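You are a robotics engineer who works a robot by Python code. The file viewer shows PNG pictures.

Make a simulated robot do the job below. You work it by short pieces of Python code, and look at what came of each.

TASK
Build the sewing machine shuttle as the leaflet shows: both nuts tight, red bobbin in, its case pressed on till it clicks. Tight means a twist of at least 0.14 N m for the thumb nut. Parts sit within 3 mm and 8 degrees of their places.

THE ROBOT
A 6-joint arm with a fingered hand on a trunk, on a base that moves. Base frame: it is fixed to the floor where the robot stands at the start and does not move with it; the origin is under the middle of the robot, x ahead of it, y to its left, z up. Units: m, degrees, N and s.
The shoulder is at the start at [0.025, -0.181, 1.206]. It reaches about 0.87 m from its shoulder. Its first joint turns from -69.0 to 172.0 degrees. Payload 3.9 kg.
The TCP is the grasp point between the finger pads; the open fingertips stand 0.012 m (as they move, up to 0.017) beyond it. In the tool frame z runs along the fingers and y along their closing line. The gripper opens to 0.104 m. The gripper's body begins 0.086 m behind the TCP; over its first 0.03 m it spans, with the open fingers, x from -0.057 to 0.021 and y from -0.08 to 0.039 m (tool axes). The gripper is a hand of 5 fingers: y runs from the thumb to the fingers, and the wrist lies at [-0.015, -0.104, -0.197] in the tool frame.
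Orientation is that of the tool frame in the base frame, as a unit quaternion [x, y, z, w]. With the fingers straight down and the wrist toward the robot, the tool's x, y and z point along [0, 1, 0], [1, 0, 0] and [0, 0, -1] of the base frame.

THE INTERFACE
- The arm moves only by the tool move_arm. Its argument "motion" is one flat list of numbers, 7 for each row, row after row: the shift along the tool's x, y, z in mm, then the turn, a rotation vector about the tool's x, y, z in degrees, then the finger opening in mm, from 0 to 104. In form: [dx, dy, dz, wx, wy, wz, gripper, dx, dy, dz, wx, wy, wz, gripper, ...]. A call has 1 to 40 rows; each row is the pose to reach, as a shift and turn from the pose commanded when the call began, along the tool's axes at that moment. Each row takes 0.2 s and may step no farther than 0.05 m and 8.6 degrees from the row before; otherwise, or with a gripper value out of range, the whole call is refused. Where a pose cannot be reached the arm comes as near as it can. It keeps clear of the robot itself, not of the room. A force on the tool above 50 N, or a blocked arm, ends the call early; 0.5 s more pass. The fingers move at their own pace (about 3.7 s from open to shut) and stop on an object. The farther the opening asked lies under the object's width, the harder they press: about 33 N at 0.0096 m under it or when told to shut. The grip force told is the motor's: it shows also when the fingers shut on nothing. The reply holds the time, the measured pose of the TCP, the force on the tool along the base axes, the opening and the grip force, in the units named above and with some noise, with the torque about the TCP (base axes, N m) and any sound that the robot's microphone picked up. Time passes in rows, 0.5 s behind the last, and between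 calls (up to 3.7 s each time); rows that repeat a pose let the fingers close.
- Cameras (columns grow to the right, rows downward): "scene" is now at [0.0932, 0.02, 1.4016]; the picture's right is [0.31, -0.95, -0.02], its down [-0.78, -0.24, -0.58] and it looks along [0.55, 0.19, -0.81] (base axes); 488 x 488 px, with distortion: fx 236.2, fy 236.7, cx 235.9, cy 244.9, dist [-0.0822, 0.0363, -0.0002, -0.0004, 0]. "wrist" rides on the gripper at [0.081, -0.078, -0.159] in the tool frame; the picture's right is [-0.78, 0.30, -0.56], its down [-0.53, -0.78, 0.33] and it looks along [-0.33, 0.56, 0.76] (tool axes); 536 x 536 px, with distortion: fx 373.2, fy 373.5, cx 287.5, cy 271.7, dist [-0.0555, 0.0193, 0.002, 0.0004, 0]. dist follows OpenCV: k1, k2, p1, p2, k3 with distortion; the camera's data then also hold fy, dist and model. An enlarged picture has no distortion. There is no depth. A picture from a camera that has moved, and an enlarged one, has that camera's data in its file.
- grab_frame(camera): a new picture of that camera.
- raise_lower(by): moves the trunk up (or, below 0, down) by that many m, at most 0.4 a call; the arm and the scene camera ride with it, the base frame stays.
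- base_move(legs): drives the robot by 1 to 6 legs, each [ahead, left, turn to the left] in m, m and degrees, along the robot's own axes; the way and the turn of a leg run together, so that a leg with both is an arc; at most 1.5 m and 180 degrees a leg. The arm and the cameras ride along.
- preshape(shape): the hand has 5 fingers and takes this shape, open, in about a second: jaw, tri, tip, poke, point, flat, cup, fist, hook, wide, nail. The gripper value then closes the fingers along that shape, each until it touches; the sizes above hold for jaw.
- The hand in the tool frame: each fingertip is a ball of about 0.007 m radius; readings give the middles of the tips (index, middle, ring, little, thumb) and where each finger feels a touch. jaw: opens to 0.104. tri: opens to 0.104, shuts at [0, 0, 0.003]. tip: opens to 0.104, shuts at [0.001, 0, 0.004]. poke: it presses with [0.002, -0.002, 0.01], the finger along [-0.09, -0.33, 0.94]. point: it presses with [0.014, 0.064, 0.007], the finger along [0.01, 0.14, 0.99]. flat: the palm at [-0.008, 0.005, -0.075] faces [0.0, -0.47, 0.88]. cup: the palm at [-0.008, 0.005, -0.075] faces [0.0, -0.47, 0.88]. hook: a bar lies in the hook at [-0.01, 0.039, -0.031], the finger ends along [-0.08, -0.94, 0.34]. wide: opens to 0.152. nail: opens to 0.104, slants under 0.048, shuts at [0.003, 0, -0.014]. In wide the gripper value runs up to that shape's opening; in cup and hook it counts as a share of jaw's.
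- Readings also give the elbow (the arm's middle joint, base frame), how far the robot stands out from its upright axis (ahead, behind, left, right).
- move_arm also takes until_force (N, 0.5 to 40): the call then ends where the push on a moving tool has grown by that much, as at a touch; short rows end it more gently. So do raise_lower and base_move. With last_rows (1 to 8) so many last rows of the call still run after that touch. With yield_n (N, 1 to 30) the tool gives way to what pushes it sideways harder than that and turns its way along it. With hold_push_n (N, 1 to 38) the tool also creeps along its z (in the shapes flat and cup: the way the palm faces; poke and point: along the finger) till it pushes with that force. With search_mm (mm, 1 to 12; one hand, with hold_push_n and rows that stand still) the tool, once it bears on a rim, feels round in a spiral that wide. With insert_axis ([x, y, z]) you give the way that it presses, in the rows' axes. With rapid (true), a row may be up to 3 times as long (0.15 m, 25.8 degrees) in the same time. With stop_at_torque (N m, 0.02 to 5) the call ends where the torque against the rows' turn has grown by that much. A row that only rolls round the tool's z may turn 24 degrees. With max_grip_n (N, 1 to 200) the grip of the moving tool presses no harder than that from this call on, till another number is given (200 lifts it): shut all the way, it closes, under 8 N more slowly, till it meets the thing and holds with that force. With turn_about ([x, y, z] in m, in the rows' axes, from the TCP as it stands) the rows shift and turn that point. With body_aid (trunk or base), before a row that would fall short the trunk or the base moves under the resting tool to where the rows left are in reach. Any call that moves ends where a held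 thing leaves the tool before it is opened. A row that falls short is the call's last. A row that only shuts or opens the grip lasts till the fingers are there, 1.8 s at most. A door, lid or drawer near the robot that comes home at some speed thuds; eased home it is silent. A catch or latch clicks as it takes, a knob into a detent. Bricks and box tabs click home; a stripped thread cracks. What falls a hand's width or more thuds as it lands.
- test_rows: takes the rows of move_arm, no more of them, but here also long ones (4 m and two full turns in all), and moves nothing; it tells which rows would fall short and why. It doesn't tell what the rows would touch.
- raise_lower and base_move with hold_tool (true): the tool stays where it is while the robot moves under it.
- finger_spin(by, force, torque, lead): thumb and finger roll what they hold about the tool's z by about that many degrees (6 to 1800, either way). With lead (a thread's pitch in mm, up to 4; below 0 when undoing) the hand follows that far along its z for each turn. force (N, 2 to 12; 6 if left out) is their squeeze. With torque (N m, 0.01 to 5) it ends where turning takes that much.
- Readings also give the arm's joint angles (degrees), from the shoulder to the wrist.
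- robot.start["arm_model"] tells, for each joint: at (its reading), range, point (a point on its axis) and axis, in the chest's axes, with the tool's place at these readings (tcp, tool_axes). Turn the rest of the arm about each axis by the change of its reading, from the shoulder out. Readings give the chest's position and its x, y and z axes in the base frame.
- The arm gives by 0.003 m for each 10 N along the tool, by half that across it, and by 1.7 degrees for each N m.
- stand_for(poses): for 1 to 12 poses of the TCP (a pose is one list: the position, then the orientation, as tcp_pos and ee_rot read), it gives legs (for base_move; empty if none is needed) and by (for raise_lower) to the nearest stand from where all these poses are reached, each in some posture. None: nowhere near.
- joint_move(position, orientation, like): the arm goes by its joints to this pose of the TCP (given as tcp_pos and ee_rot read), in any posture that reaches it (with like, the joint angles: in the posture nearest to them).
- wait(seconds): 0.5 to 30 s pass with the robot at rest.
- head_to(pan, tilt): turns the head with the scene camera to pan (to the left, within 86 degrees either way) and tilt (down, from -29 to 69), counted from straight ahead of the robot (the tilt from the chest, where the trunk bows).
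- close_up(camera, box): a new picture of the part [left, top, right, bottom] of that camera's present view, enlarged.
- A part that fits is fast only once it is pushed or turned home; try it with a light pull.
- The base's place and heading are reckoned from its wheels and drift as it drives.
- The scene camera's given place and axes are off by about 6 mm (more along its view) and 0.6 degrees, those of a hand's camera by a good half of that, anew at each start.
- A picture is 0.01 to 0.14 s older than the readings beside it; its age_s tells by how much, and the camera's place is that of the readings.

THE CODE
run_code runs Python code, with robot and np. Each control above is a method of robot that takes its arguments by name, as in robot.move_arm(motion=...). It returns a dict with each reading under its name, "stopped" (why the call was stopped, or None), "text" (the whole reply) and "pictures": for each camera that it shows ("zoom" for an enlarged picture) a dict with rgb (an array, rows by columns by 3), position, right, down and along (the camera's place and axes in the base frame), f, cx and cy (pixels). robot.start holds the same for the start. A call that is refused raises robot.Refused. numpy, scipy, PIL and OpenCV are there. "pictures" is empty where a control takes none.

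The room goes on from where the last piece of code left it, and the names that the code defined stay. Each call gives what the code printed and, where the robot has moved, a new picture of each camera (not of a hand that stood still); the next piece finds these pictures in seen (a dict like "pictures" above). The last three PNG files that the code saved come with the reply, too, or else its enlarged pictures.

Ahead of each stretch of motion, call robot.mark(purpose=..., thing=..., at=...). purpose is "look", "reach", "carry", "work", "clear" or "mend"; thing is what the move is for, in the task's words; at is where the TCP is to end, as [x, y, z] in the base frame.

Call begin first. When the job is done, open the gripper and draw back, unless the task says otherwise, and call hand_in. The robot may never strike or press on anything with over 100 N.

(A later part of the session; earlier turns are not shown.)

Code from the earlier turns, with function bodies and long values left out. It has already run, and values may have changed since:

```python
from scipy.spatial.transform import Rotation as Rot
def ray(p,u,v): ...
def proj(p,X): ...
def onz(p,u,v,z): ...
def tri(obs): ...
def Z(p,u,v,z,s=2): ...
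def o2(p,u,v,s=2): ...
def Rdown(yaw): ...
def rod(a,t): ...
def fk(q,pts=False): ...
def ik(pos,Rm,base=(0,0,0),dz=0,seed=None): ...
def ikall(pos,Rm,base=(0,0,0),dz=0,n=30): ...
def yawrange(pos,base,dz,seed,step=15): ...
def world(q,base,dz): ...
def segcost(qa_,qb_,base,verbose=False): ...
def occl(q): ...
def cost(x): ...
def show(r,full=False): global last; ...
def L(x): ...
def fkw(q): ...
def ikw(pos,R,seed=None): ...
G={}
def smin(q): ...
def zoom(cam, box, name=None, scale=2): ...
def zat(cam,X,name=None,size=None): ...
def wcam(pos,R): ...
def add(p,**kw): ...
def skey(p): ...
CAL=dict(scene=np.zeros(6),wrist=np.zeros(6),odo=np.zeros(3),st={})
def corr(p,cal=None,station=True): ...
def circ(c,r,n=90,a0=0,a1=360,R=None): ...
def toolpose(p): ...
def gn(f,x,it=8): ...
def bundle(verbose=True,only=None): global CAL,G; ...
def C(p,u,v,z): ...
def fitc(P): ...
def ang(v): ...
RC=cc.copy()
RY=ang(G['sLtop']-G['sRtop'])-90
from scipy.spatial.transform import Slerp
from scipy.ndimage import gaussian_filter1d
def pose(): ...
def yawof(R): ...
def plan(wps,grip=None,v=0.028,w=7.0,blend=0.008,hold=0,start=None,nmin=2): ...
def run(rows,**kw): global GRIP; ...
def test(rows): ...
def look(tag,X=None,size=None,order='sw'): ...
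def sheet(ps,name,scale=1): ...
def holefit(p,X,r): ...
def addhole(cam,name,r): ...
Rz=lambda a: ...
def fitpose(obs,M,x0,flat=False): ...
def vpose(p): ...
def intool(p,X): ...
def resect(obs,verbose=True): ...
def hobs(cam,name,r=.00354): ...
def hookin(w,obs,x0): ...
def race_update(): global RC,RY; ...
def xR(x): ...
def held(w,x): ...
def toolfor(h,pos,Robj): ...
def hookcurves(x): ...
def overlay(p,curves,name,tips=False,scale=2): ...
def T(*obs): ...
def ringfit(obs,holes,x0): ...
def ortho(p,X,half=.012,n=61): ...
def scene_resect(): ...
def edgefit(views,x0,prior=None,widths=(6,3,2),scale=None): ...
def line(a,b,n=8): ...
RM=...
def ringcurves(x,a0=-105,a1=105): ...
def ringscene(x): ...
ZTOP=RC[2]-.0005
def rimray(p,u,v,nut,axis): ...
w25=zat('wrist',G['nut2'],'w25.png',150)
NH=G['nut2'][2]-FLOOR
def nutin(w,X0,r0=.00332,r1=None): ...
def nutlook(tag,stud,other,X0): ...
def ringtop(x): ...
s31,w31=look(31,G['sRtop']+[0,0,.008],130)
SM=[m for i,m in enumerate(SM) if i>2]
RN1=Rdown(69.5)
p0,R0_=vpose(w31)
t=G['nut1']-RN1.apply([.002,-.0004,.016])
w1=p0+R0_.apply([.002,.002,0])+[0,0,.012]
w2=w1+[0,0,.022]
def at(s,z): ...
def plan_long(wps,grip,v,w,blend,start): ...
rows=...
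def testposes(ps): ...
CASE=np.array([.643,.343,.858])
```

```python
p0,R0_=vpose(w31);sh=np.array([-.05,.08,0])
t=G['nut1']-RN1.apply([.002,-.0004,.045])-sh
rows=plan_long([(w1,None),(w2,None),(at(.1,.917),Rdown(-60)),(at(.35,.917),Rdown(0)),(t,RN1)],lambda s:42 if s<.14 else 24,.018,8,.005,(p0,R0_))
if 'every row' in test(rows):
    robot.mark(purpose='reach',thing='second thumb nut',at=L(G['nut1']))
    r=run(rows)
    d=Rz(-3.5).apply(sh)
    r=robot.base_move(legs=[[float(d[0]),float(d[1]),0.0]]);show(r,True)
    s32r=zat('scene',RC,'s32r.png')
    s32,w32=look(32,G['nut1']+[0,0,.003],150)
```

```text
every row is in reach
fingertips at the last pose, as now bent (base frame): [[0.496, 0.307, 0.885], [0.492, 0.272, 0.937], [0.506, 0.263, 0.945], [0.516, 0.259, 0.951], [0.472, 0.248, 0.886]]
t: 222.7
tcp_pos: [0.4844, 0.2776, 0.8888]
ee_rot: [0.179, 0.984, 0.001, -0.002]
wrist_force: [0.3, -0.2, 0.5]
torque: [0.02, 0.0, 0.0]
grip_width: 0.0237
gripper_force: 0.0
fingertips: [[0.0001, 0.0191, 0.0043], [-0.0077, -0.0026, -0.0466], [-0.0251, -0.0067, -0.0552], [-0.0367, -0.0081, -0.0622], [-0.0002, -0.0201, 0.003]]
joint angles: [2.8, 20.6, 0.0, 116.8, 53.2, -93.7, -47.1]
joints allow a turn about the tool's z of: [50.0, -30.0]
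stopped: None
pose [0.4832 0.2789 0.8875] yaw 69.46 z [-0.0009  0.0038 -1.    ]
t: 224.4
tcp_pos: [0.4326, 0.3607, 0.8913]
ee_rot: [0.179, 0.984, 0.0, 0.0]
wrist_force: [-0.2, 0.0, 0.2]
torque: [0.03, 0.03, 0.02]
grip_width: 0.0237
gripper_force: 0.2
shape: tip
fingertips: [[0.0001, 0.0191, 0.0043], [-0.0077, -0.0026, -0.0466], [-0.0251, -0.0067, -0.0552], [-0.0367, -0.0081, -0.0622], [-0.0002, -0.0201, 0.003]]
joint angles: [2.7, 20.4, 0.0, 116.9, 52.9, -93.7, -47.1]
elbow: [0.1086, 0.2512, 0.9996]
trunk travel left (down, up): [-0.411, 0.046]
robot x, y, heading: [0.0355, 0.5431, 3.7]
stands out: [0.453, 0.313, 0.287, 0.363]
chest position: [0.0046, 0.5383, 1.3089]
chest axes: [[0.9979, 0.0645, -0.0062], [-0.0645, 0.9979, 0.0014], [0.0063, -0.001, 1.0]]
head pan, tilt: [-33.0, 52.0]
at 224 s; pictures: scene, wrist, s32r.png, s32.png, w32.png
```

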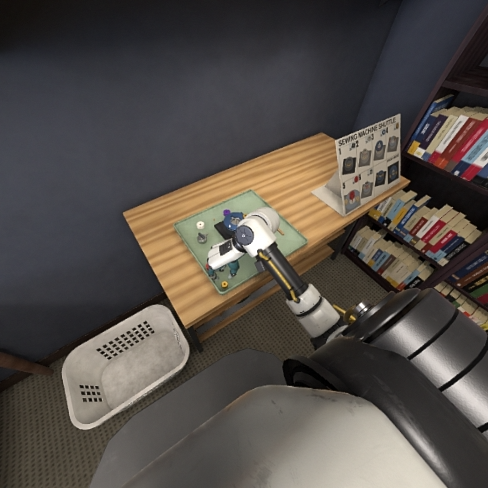

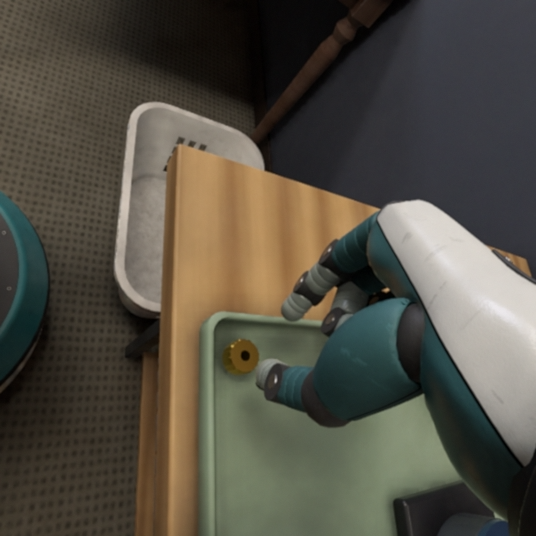

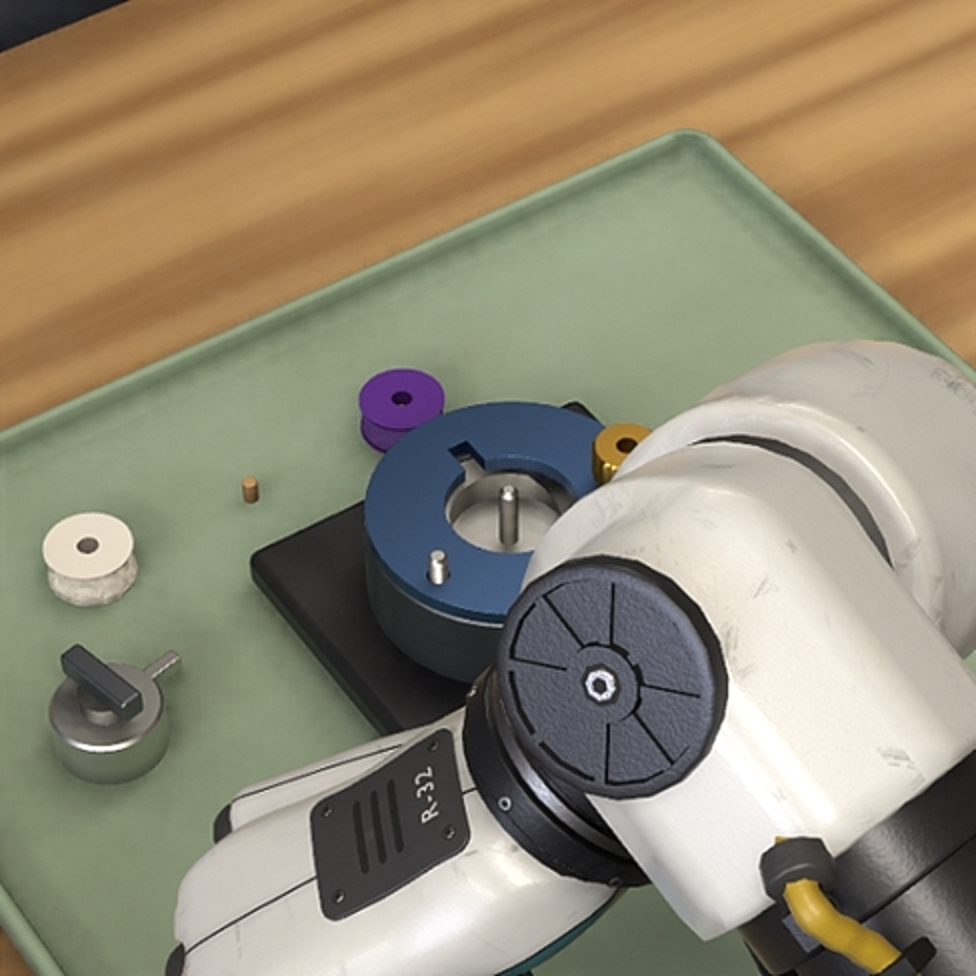

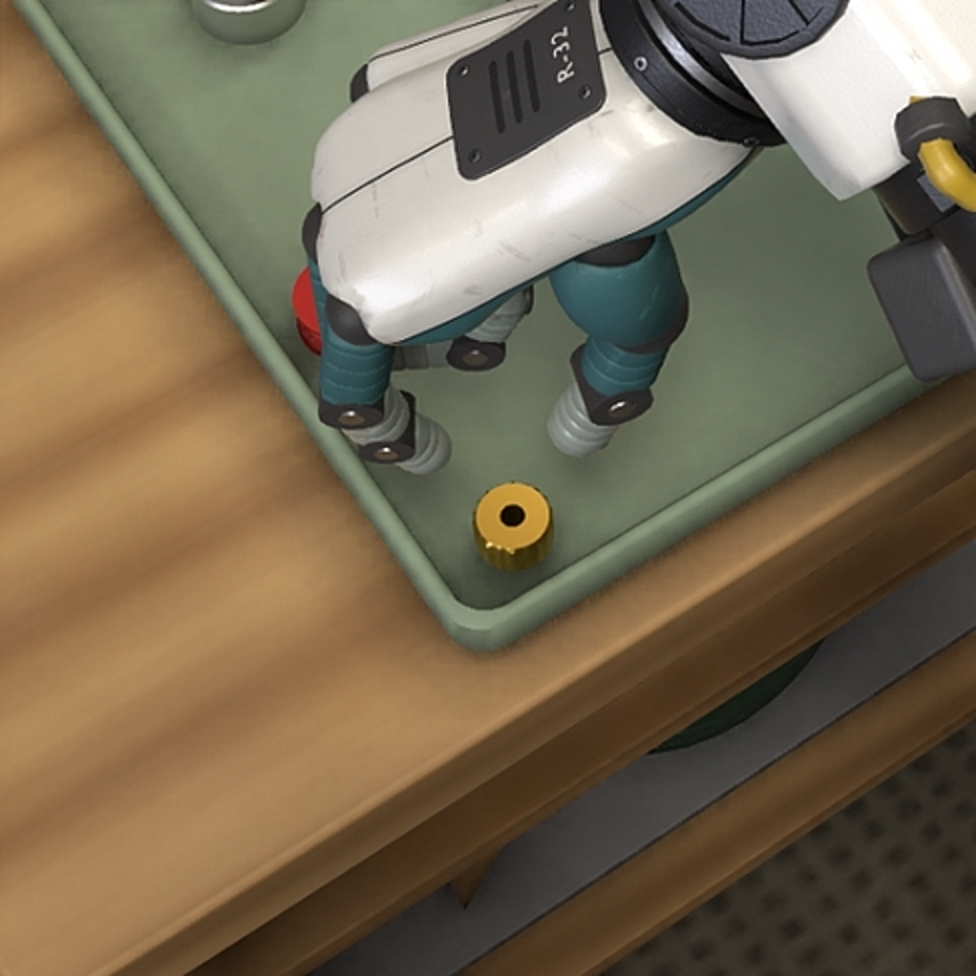

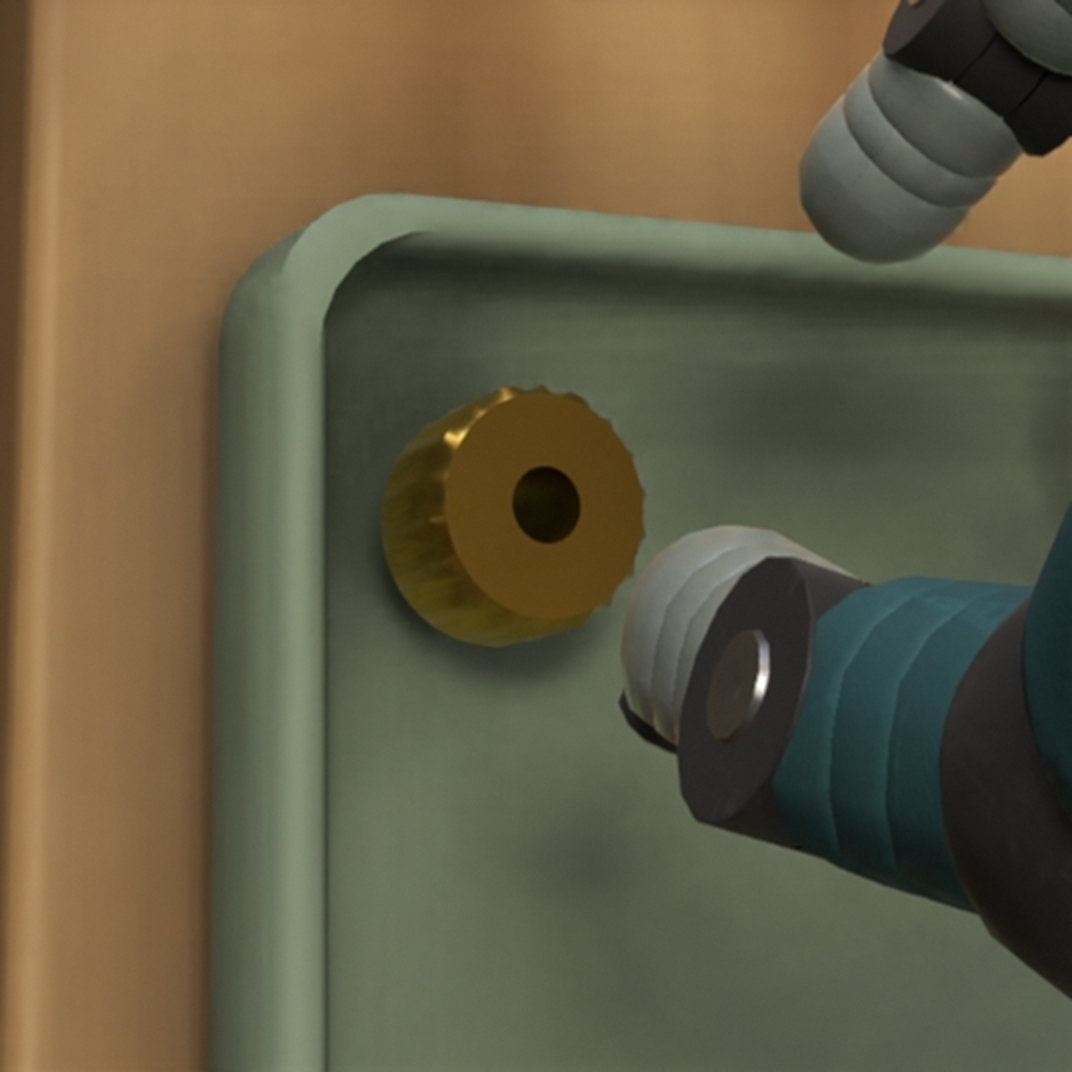

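```python
def anchor(w,name,r0=.00332,r1=None,guess=None):
    """set the picture's station shift so that the round part lies at its known place"""
    CAL['st'].pop(skey(w),None)
    X0=G[name] if guess is None else C(w,*guess,G[name][2])
    x,cv=nutin(w,X0,r0,r1)
    d=G[name]-x[:3];M=np.array([w['right'],w['down'],w['along']])
    CAL['st'][skey(w)]=np.r_[M@d,0,0,0];print('station shift',d*1000);return d
anchor(w32,'nut1',guess=(546,505))
print('left outer',rimray(w32,600,212,'nut1',1),'inner',rimray(w32,420,231,'nut1',1),'near inner',rimray(w32,325,600,'nut1',0))
print([((C(s32r,u,v,G[k][2])-G[k])*1000).round(1) for k,u,v in [('purple',401,398),('white',87,545),('sLtop',436,555),('pin',508,489)]],(C(s32,512,515,G['nut1'][2])-G['nut1'])*1000)
tn=G['nut1']-RN1.apply([.002,-.0001,0])
rows=plan([(tn+[0,0,.014],RN1)],v=.01,start=vpose(w32));print(rows[-1])
r=run(rows)
w33=zat('wrist',G['nut1'],'w33.png',130);anchor(w33,'nut1');print(intool(w33,G['nut1'])*1000)
```

```text
edgefit [ 0.4338  0.3606  0.8415  0.4845 -0.3747] n 81 med 0.18
top in tool [-1.2216 -0.5948 47.8844] axis in tool [-0.0039  0.0058  1.    ]
station shift [-0.0042 -1.8031  1.1395]
left outer ([np.float64(29.4), np.float64(28.8), np.float64(28.2)], 'along', 9) inner ([np.float64(25.9), np.float64(25.3), np.float64(24.7)], 'along', -10) near inner ([np.float64(-17.4), np.float64(-18.3), np.float64(-19.2)], 'along', -8)
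[array([0.3, 0.9, 0. ]), array([0.1, 1. , 0. ]), array([-0.1,  1.6,  0. ]), array([-0.8,  1.3,  0. ])] [-0.4793  0.7776  0.    ]
[-3.2115 -0.4321 33.8838  0.2531 -0.0406 -0.0344 24.    ]
t: 226.4
tcp_pos: [0.4355, 0.3574, 0.8552]
ee_rot: [0.179, 0.984, 0.0, 0.0]
wrist_force: [0.3, -0.9, -0.5]
torque: [0.01, 0.0, -0.02]
grip_width: 0.0237
gripper_force: 0.1
fingertips: [[0.0001, 0.0191, 0.0043], [-0.0077, -0.0026, -0.0466], [-0.0251, -0.0067, -0.0552], [-0.0367, -0.0081, -0.0622], [-0.0002, -0.0201, 0.003]]
joint angles: [2.2, 18.2, 0.0, 111.4, 50.6, -90.6, -52.3]
joints allow a turn about the tool's z of: [50.0, -40.0]
stopped: None
pose [0.437  0.3576 0.8556] yaw 69.37 z [ 0.0016  0.0039 -1.    ]
edgefit [ 0.4338  0.3591  0.8428  0.2914 -0.0323] n 74 med 0.11
top in tool [ 3.5189  0.2241 12.8774] axis in tool [0.0013 0.0008 1.    ]
station shift [-0.0172 -0.3301 -0.1298]
[ 3.5189  0.2241 12.8775]
at 226 s; pictures: scene, wrist, w33.png
```

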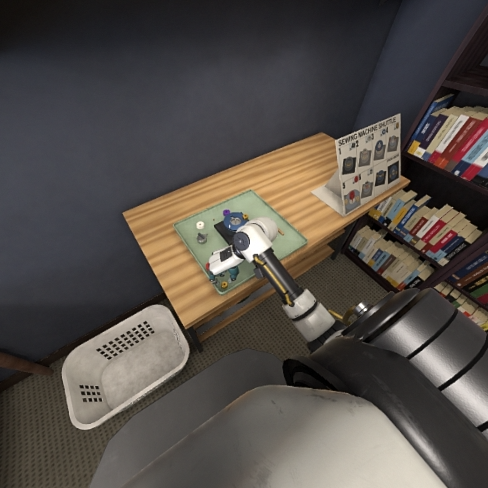

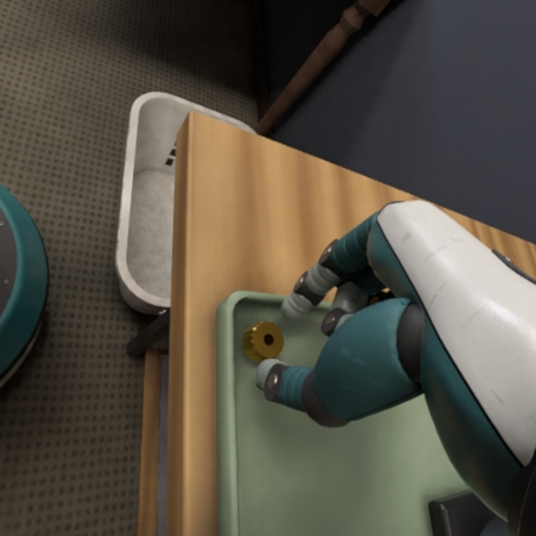

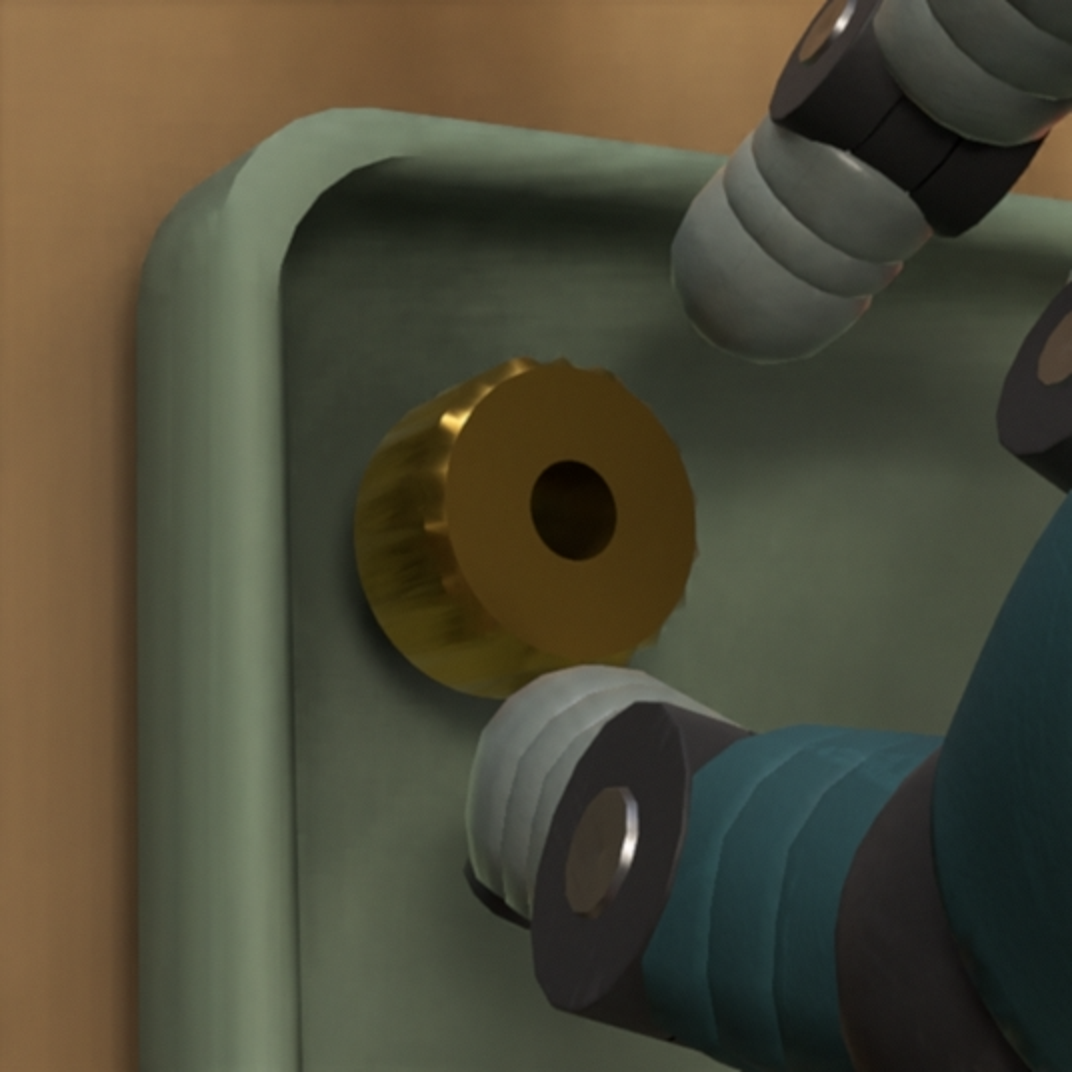

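```python
p0,R0_=vpose(w33)
r=run(plan([(p0+R0_.apply([.0011,0,.0131]),None)],v=.003,start=(p0,R0_)),until_force=3.5)
w34=zat('wrist',G['nut1'],'w34.png',130);anchor(w34,'nut1');print(intool(w34,G['nut1'])*1000)
```

```text
t: 228.4
tcp_pos: [0.4349, 0.3592, 0.8449]
ee_rot: [0.179, 0.984, 0.0, 0.0]
wrist_force: [-0.2, -1.9, -0.9]
torque: [-0.01, 0.02, -0.02]
grip_width: 0.0212
gripper_force: 0.0
fingertips: [[-0.0002, 0.0172, 0.0036], [-0.0077, -0.0026, -0.0466], [-0.0251, -0.0067, -0.0552], [-0.0367, -0.0081, -0.0622], [-0.0002, -0.0201, 0.003]]
touch: [[0.0035, 0.0257, 0.006], -, -, -, -]
joint angles: [1.8, 17.4, 0.0, 110.0, 49.8, -89.6, -53.7]
joints allow a turn about the tool's z of: [50.0, -40.0]
stopped in row 7: the force on the tool changed by as much as was asked; the commanded pose now lies on the row's line, as far along as the tool got
stopped: stopped in row 7: the force on the tool changed by as much as was asked; the commanded pose now lies on the row's line, as far along as the tool got
pose [0.4352 0.3583 0.8444] yaw 69.38 z [ 0.0003  0.002  -1.    ]
edgefit [0.4331 0.3592 0.8424 0.2923 0.3105] n 80 med 0.11
top in tool [2.3432 0.1198 2.031 ] axis in tool [0.0065 0.0009 1.    ]
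station shift [ 0.7426 -0.4759  0.2394]
[2.3431 0.1198 2.0309]
at 228 s; pictures: scene, wrist, w34.png
```

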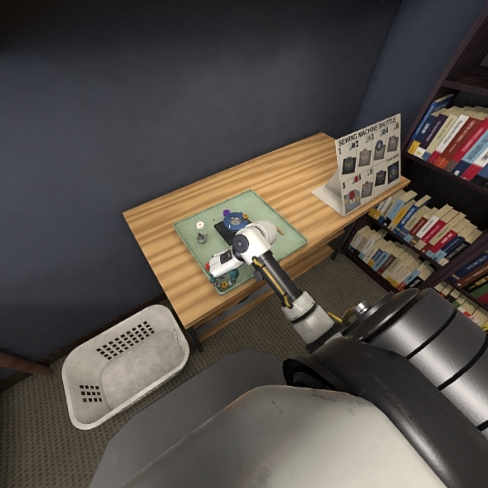

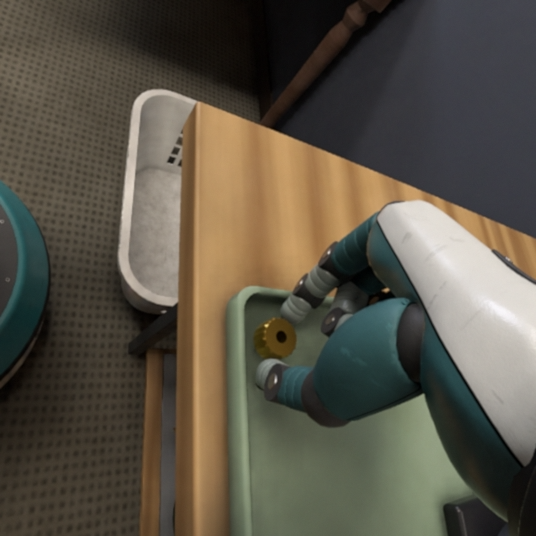

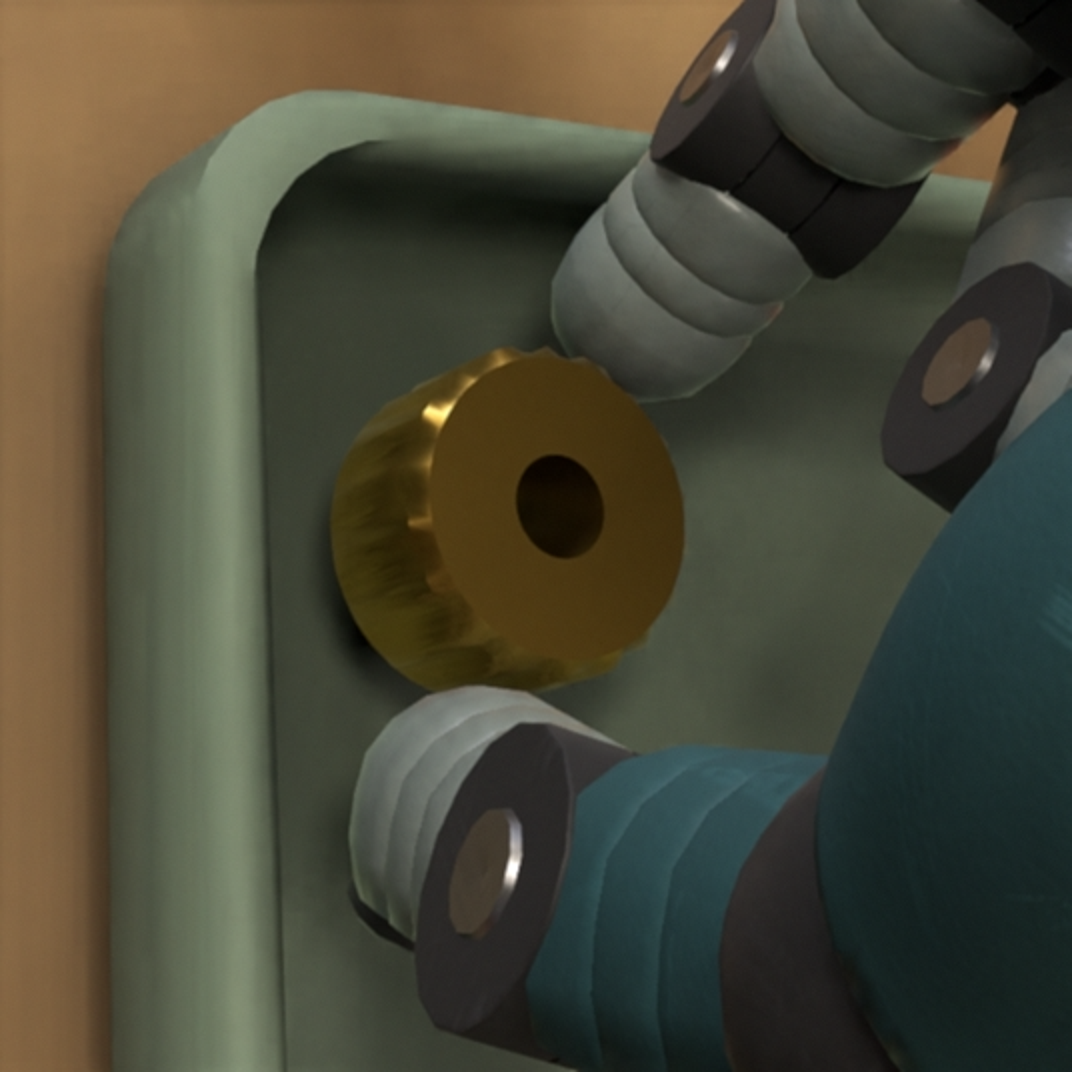

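```python
r=run([[.6,-.6,1.1,0,0,0,24],[1.3,-.6,2.3,0,0,0,24],[1.5,-.4,2.3,0,0,0,10]]+[[1.6,0,2.3,0,0,0,10]]*4,max_grip_n=7)
w35=zat('wrist',G['nut1'],'w35.png',130);anchor(w35,'nut1')
```

```text
t: 230.6
tcp_pos: [0.4347, 0.3591, 0.8438]
ee_rot: [0.179, 0.984, 0.001, 0.001]
wrist_force: [-0.5, -1.1, 1.1]
mean force: [0.07, -0.03, 0.3]
torque: [0.03, 0.02, 0.0]
grip_width: 0.0164
gripper_force: 7.2
fingertips: [[0.0003, 0.0163, 0.005], [-0.0086, -0.0038, -0.0586], [-0.0249, -0.0069, -0.0645], [-0.0353, -0.0057, -0.0697], [0.0003, -0.0148, 0.003]]
touch: [[-0.0001, 0.0111, 0.0034], -, -, -, [-0.0006, -0.0104, 0.003]]
joint angles: [1.6, 17.3, 0.0, 109.9, 49.7, -89.3, -54.0]
joints allow a turn about the tool's z of: [50.0, -40.0]
stopped: None
pose [0.4337 0.3592 0.8412] yaw 69.44 z [ 0.001   0.0038 -1.    ]
edgefit [ 0.4322  0.3609  0.8412 -0.2107  0.1892] n 81 med 0.09
top in tool [ 1.9944  1.0873 -0.0059] axis in tool [ 0.0014 -0.0086  1.    ]
station shift [ 1.6153 -2.1679  1.4426]
at 231 s; pictures: scene, wrist, w35.png
```

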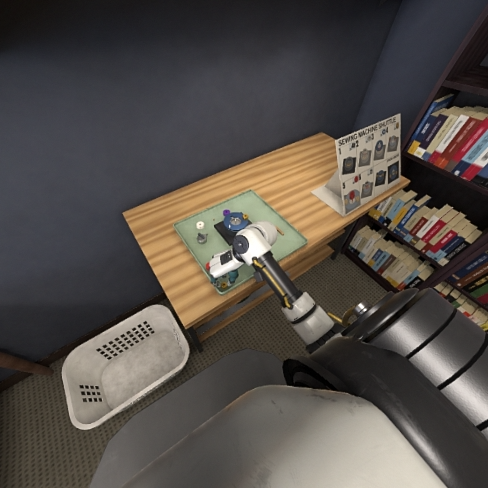

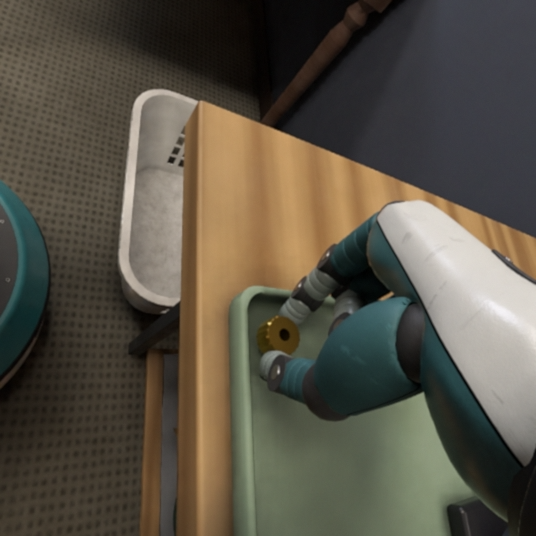

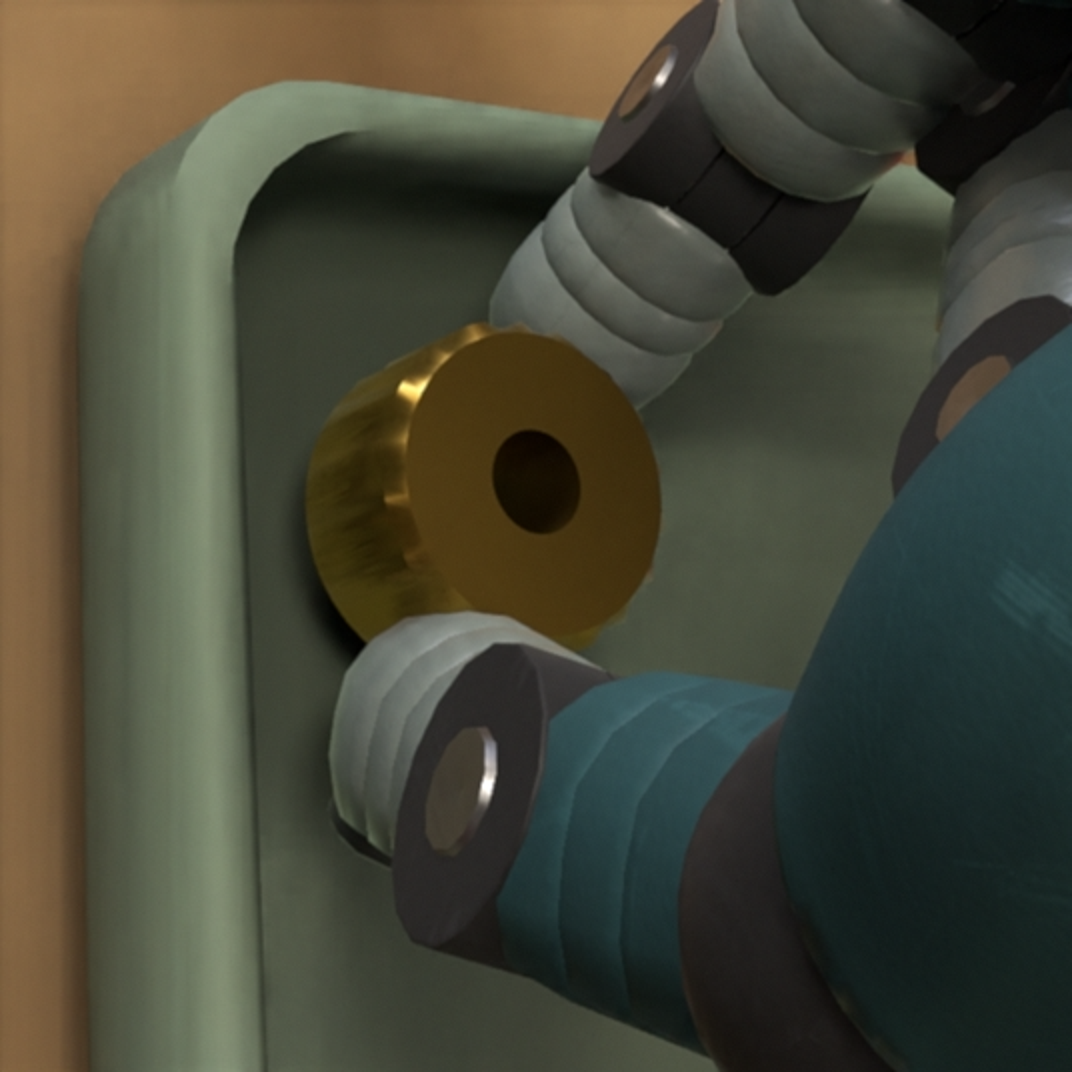

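```python
CAL['st'].pop(skey(w35));RL=Rdown(40)
t=G['sLtop']+[-.0004,.001,NH+.006]-RL.apply([.002,.0005,0])
robot.mark(purpose='carry',thing='second thumb nut',at=L(t-[0,0,.01]))
p0,R0_=vpose(w35);sl=Slerp([0,1],Rot.concatenate([R0_,RL]));m=p0+.35*(t-p0);m[2]=.905;m2=p0+.93*(t-p0);m2[2]=.918
rows=plan([(p0+[.001,-.001,.022],None),(m,sl(.3)),(m2,RL),(t,RL)],v=.022,blend=.01,start=(p0,R0_))
if 'every row' in test(rows):
    r=run(rows)
    s36,w36=look(36,G['sLtop']+[0,0,.01],130)
```

```text
every row is in reach
fingertips at the last pose, as now bent (base frame): [[0.629, 0.252, 0.902], [0.62, 0.234, 0.964], [0.629, 0.219, 0.97], [0.636, 0.21, 0.977], [0.606, 0.232, 0.903]]
t: 234.4
tcp_pos: [0.6187, 0.2421, 0.9058]
ee_rot: [0.421, 0.907, -0.002, 0.001]
wrist_force: [-0.3, -0.4, -0.2]
torque: [-0.01, 0.02, 0.0]
grip_width: 0.0164
gripper_force: 7.2
fingertips: [[0.0003, 0.0163, 0.005], [-0.0092, -0.0023, -0.0593], [-0.0251, -0.0057, -0.0654], [-0.0368, -0.0054, -0.0721], [0.0003, -0.0148, 0.003]]
touch: [[0.0008, 0.0109, 0.0043], -, -, -, [0.0, -0.0098, 0.003]]
joint angles: [30.5, 23.5, 0.0, 77.2, 44.9, -79.8, -40.3]
joints allow a turn about the tool's z of: [160.0, -40.0]
stopped: None
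pose [0.6179 0.2422 0.9043] yaw 40.27 z [ 0.0017 -0.005  -1.    ]
at 234 s; pictures: scene, wrist, s36.png, w36.png
```

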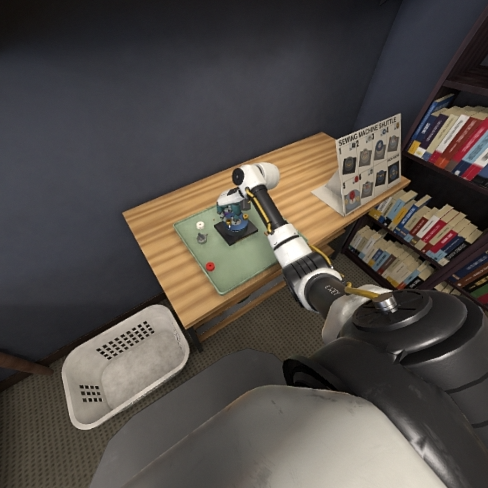

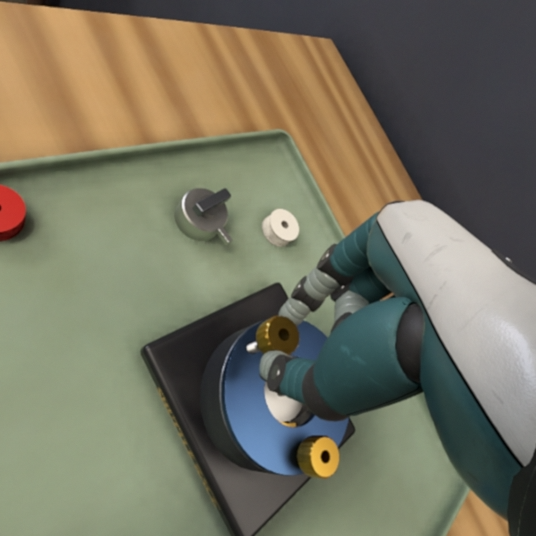

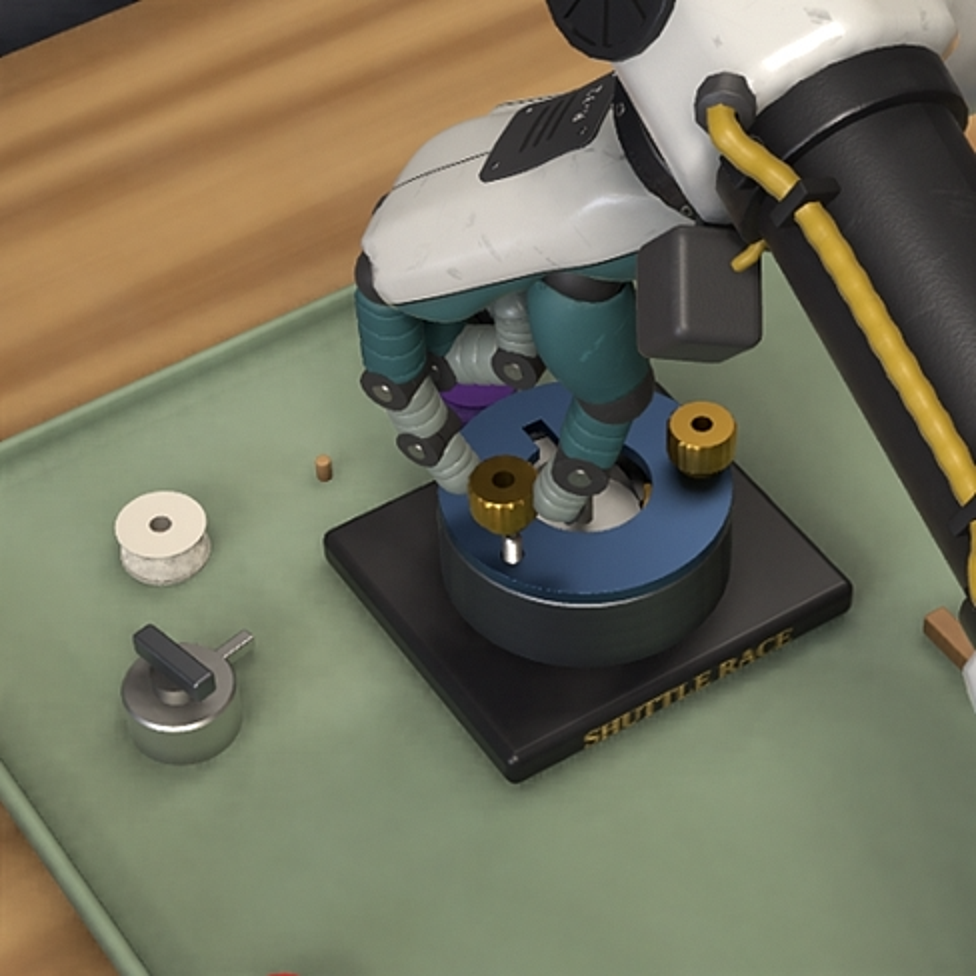

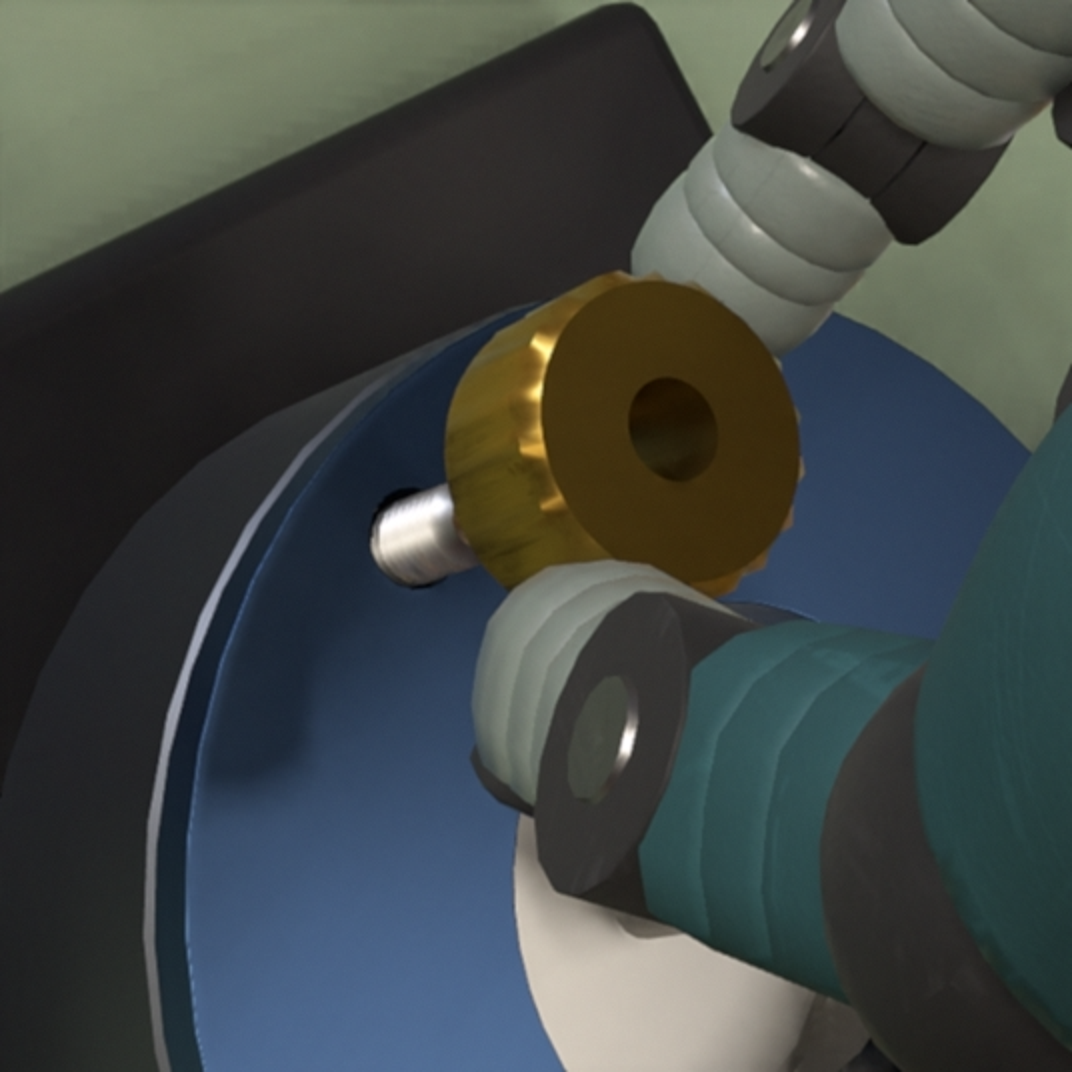

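```python
resect(hobs('wrist','white'))
w36n=zat('wrist',G['sRtop']+[0,0,.007]);xn,_=nutin(w36n,G['sRtop']+[-.001,0,.0073]);print('nutR',(xn[:3]-G['sRtop'])*1000)
w36r=zat('wrist',RC+[0,0,.005],size=190)
def ringv(x):
    R=xR(x);o=x[:3];return [circ(o,.0451,50,95,230,R),circ(o,.0451,10,30,55,R),circ(o,.0451,10,-70,-40,R),circ(o,.02055,24,170,290,R),circ(o+R.apply([-.0126,.03455,0]),.00355,14,70,280,R)]
xr=edgefit([(w36r,ringv)],np.r_[RC[:2]-[.001,0],ZTOP+.005,0,0,RY-1],widths=(4,3,2))
print('ring',(xr[:3]-RC)*1000,'holeL',(xr[:3]+xR(xr).apply(RM['hL'])-G['sLtop'])*1000,'holeR',(xr[:3]+xR(xr).apply(RM['hR'])-G['sRtop'])*1000)
o,R=vpose(w36);x36,cv=nutin(w36,o+R.apply([.002,.001,0]))
print('top off',(x36[:3]-G['sLtop'])*1000,'bottom off',(x36[:3]+xR(np.r_[x36,0]).apply([0,0,-NH])-G['sLtop'])*1000)
print('stud edges at z',[(C(w36,u,v,.877)-G['sLtop'])*1000 for u,v in [(425,490),(452,576)]])
overlay(w36,cv+[circ(G['sLtop']-[0,0,.0078],.003),circ(G['sLtop'],.003)]+ringv(xr),'a1.png')
```

```text
resect [ 0.53  1.04  0.14 -0.57  0.29  0.03] res [0.1 0.1]
edgefit [ 0.6203  0.1738  0.8903  0.099  -0.0985] n 88 med 0.11
top in tool [-52.526  -41.6434  14.2455] axis in tool [0.0058 0.0049 1.    ]
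nutR [-1.0478  0.6427  7.9925]
edgefit [ 0.6295  0.2094  0.8744 -0.229   0.0286  3.6106] n 99 med 0.19
ring [-1.482   0.8951  4.0782] holeL [-0.7194  1.2517 -8.0762] holeR [-2.2853  1.0417 -7.736 ]
edgefit [ 0.6173  0.2433  0.9041 -1.6007 -0.4122] n 86 med 0.1
top in tool [ 2.4361  0.9713 -0.038 ] axis in tool [-0.0204 -0.0101  0.9997]
top off [ 1.8914  1.4576 21.7968] bottom off [2.0025 1.0263 6.365 ]
stud edges at z [array([-0.1293,  3.5856, -5.3476]), array([-0.8252, -2.5831, -5.3476])]
at 234 s; pictures: a1.png
```

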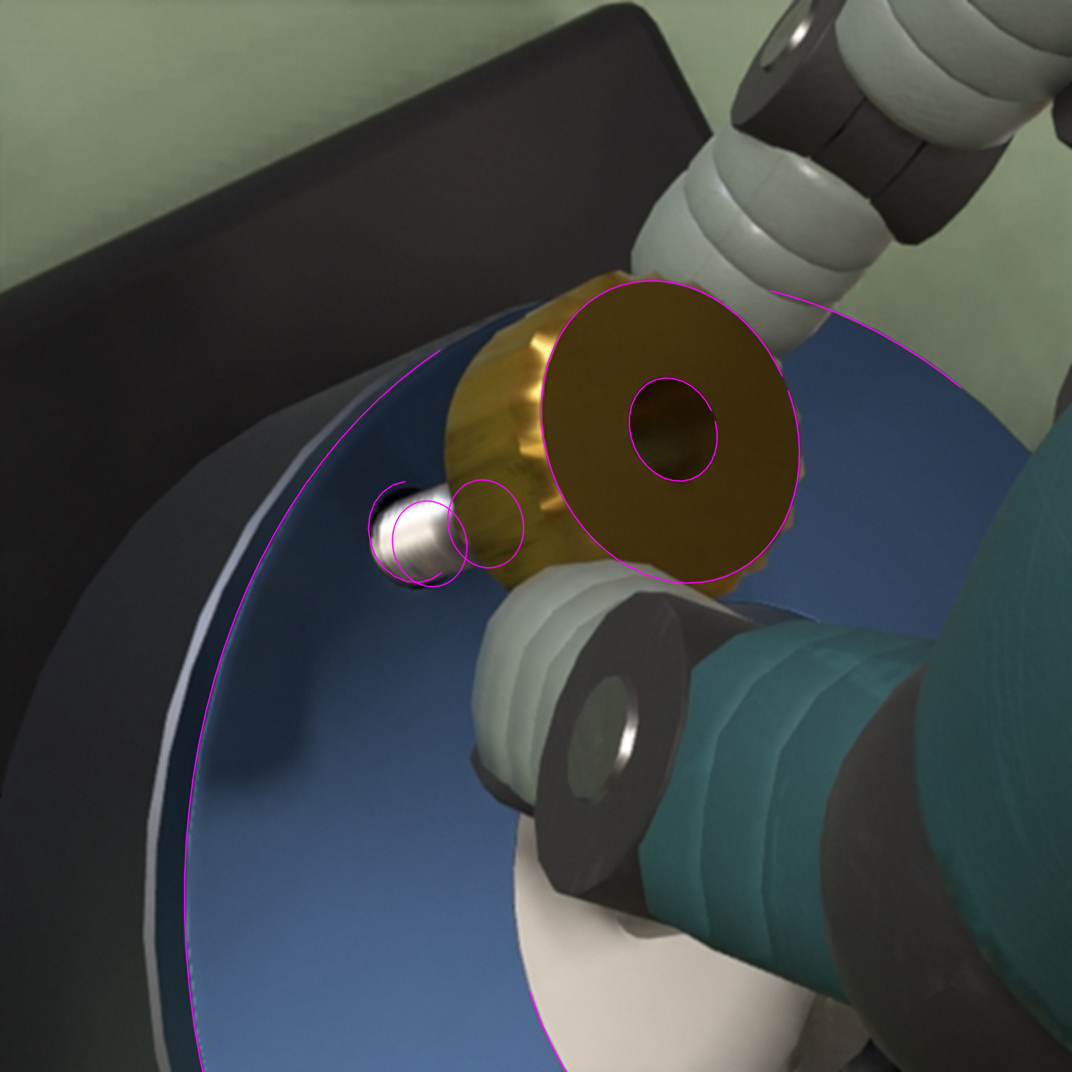

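```python
G['sLtop']=G['sLtop']+[-.0004,.0005,0];G['nutR']=xn[:3].copy();G['sRtop']=np.r_[xn[:2],G['sRtop'][2]]
p0,R0_=vpose(w36)
r=run(plan([(p0+[-.0024,-.0006,-.0035],None),(p0+[-.0024,-.0006,-.0117],None)],v=.0016,blend=.0006,start=(p0,R0_)),until_force=3)
s37,w37,x37=nutlook(37,'sLtop',['nutR'],[.0023,.0009,0])
```

```text
t: 236.9
tcp_pos: [0.6146, 0.2407, 0.8951]
ee_rot: [0.421, 0.907, -0.001, 0.001]
wrist_force: [1.5, -0.4, 0.6]
torque: [-0.01, -0.04, 0.01]
grip_width: 0.0154
gripper_force: 7.3
fingertips: [[0.0003, 0.0163, 0.005], [-0.0092, -0.0023, -0.0593], [-0.0249, -0.004, -0.0649], [-0.0368, -0.0054, -0.0721], [0.0014, -0.0145, 0.0026]]
touch: [[-0.0001, 0.0117, 0.0042], -, -, -, [0.001, -0.0086, 0.0031]]
joint angles: [29.6, 23.5, 0.0, 76.5, 45.2, -78.4, -41.1]
joints allow a turn about the tool's z of: [160.0, -40.0]
stopped: None
pose [0.6142 0.2395 0.8933] yaw 40.22 z [ 0.0036 -0.0045 -1.    ]
resect [ 0.75 -0.39  0.78 -0.04  0.04 -0.42] res [-0.1  0.2  0.2 -0.2]
tool [0.6154 0.2396 0.8933]
edgefit [0.6153 0.2424 0.8938 0.3906 0.5102] n 85 med 0.1
top in tool [ 2.1511  1.6959 -0.4829] axis in tool [ 0.0172 -0.002   0.9999]
top off [ 0.2791 -0.0141 11.4467] bottom off [ 0.1417  0.0911 -3.9905]
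at 237 s; pictures: scene, wrist, s37.png, w37.png
```

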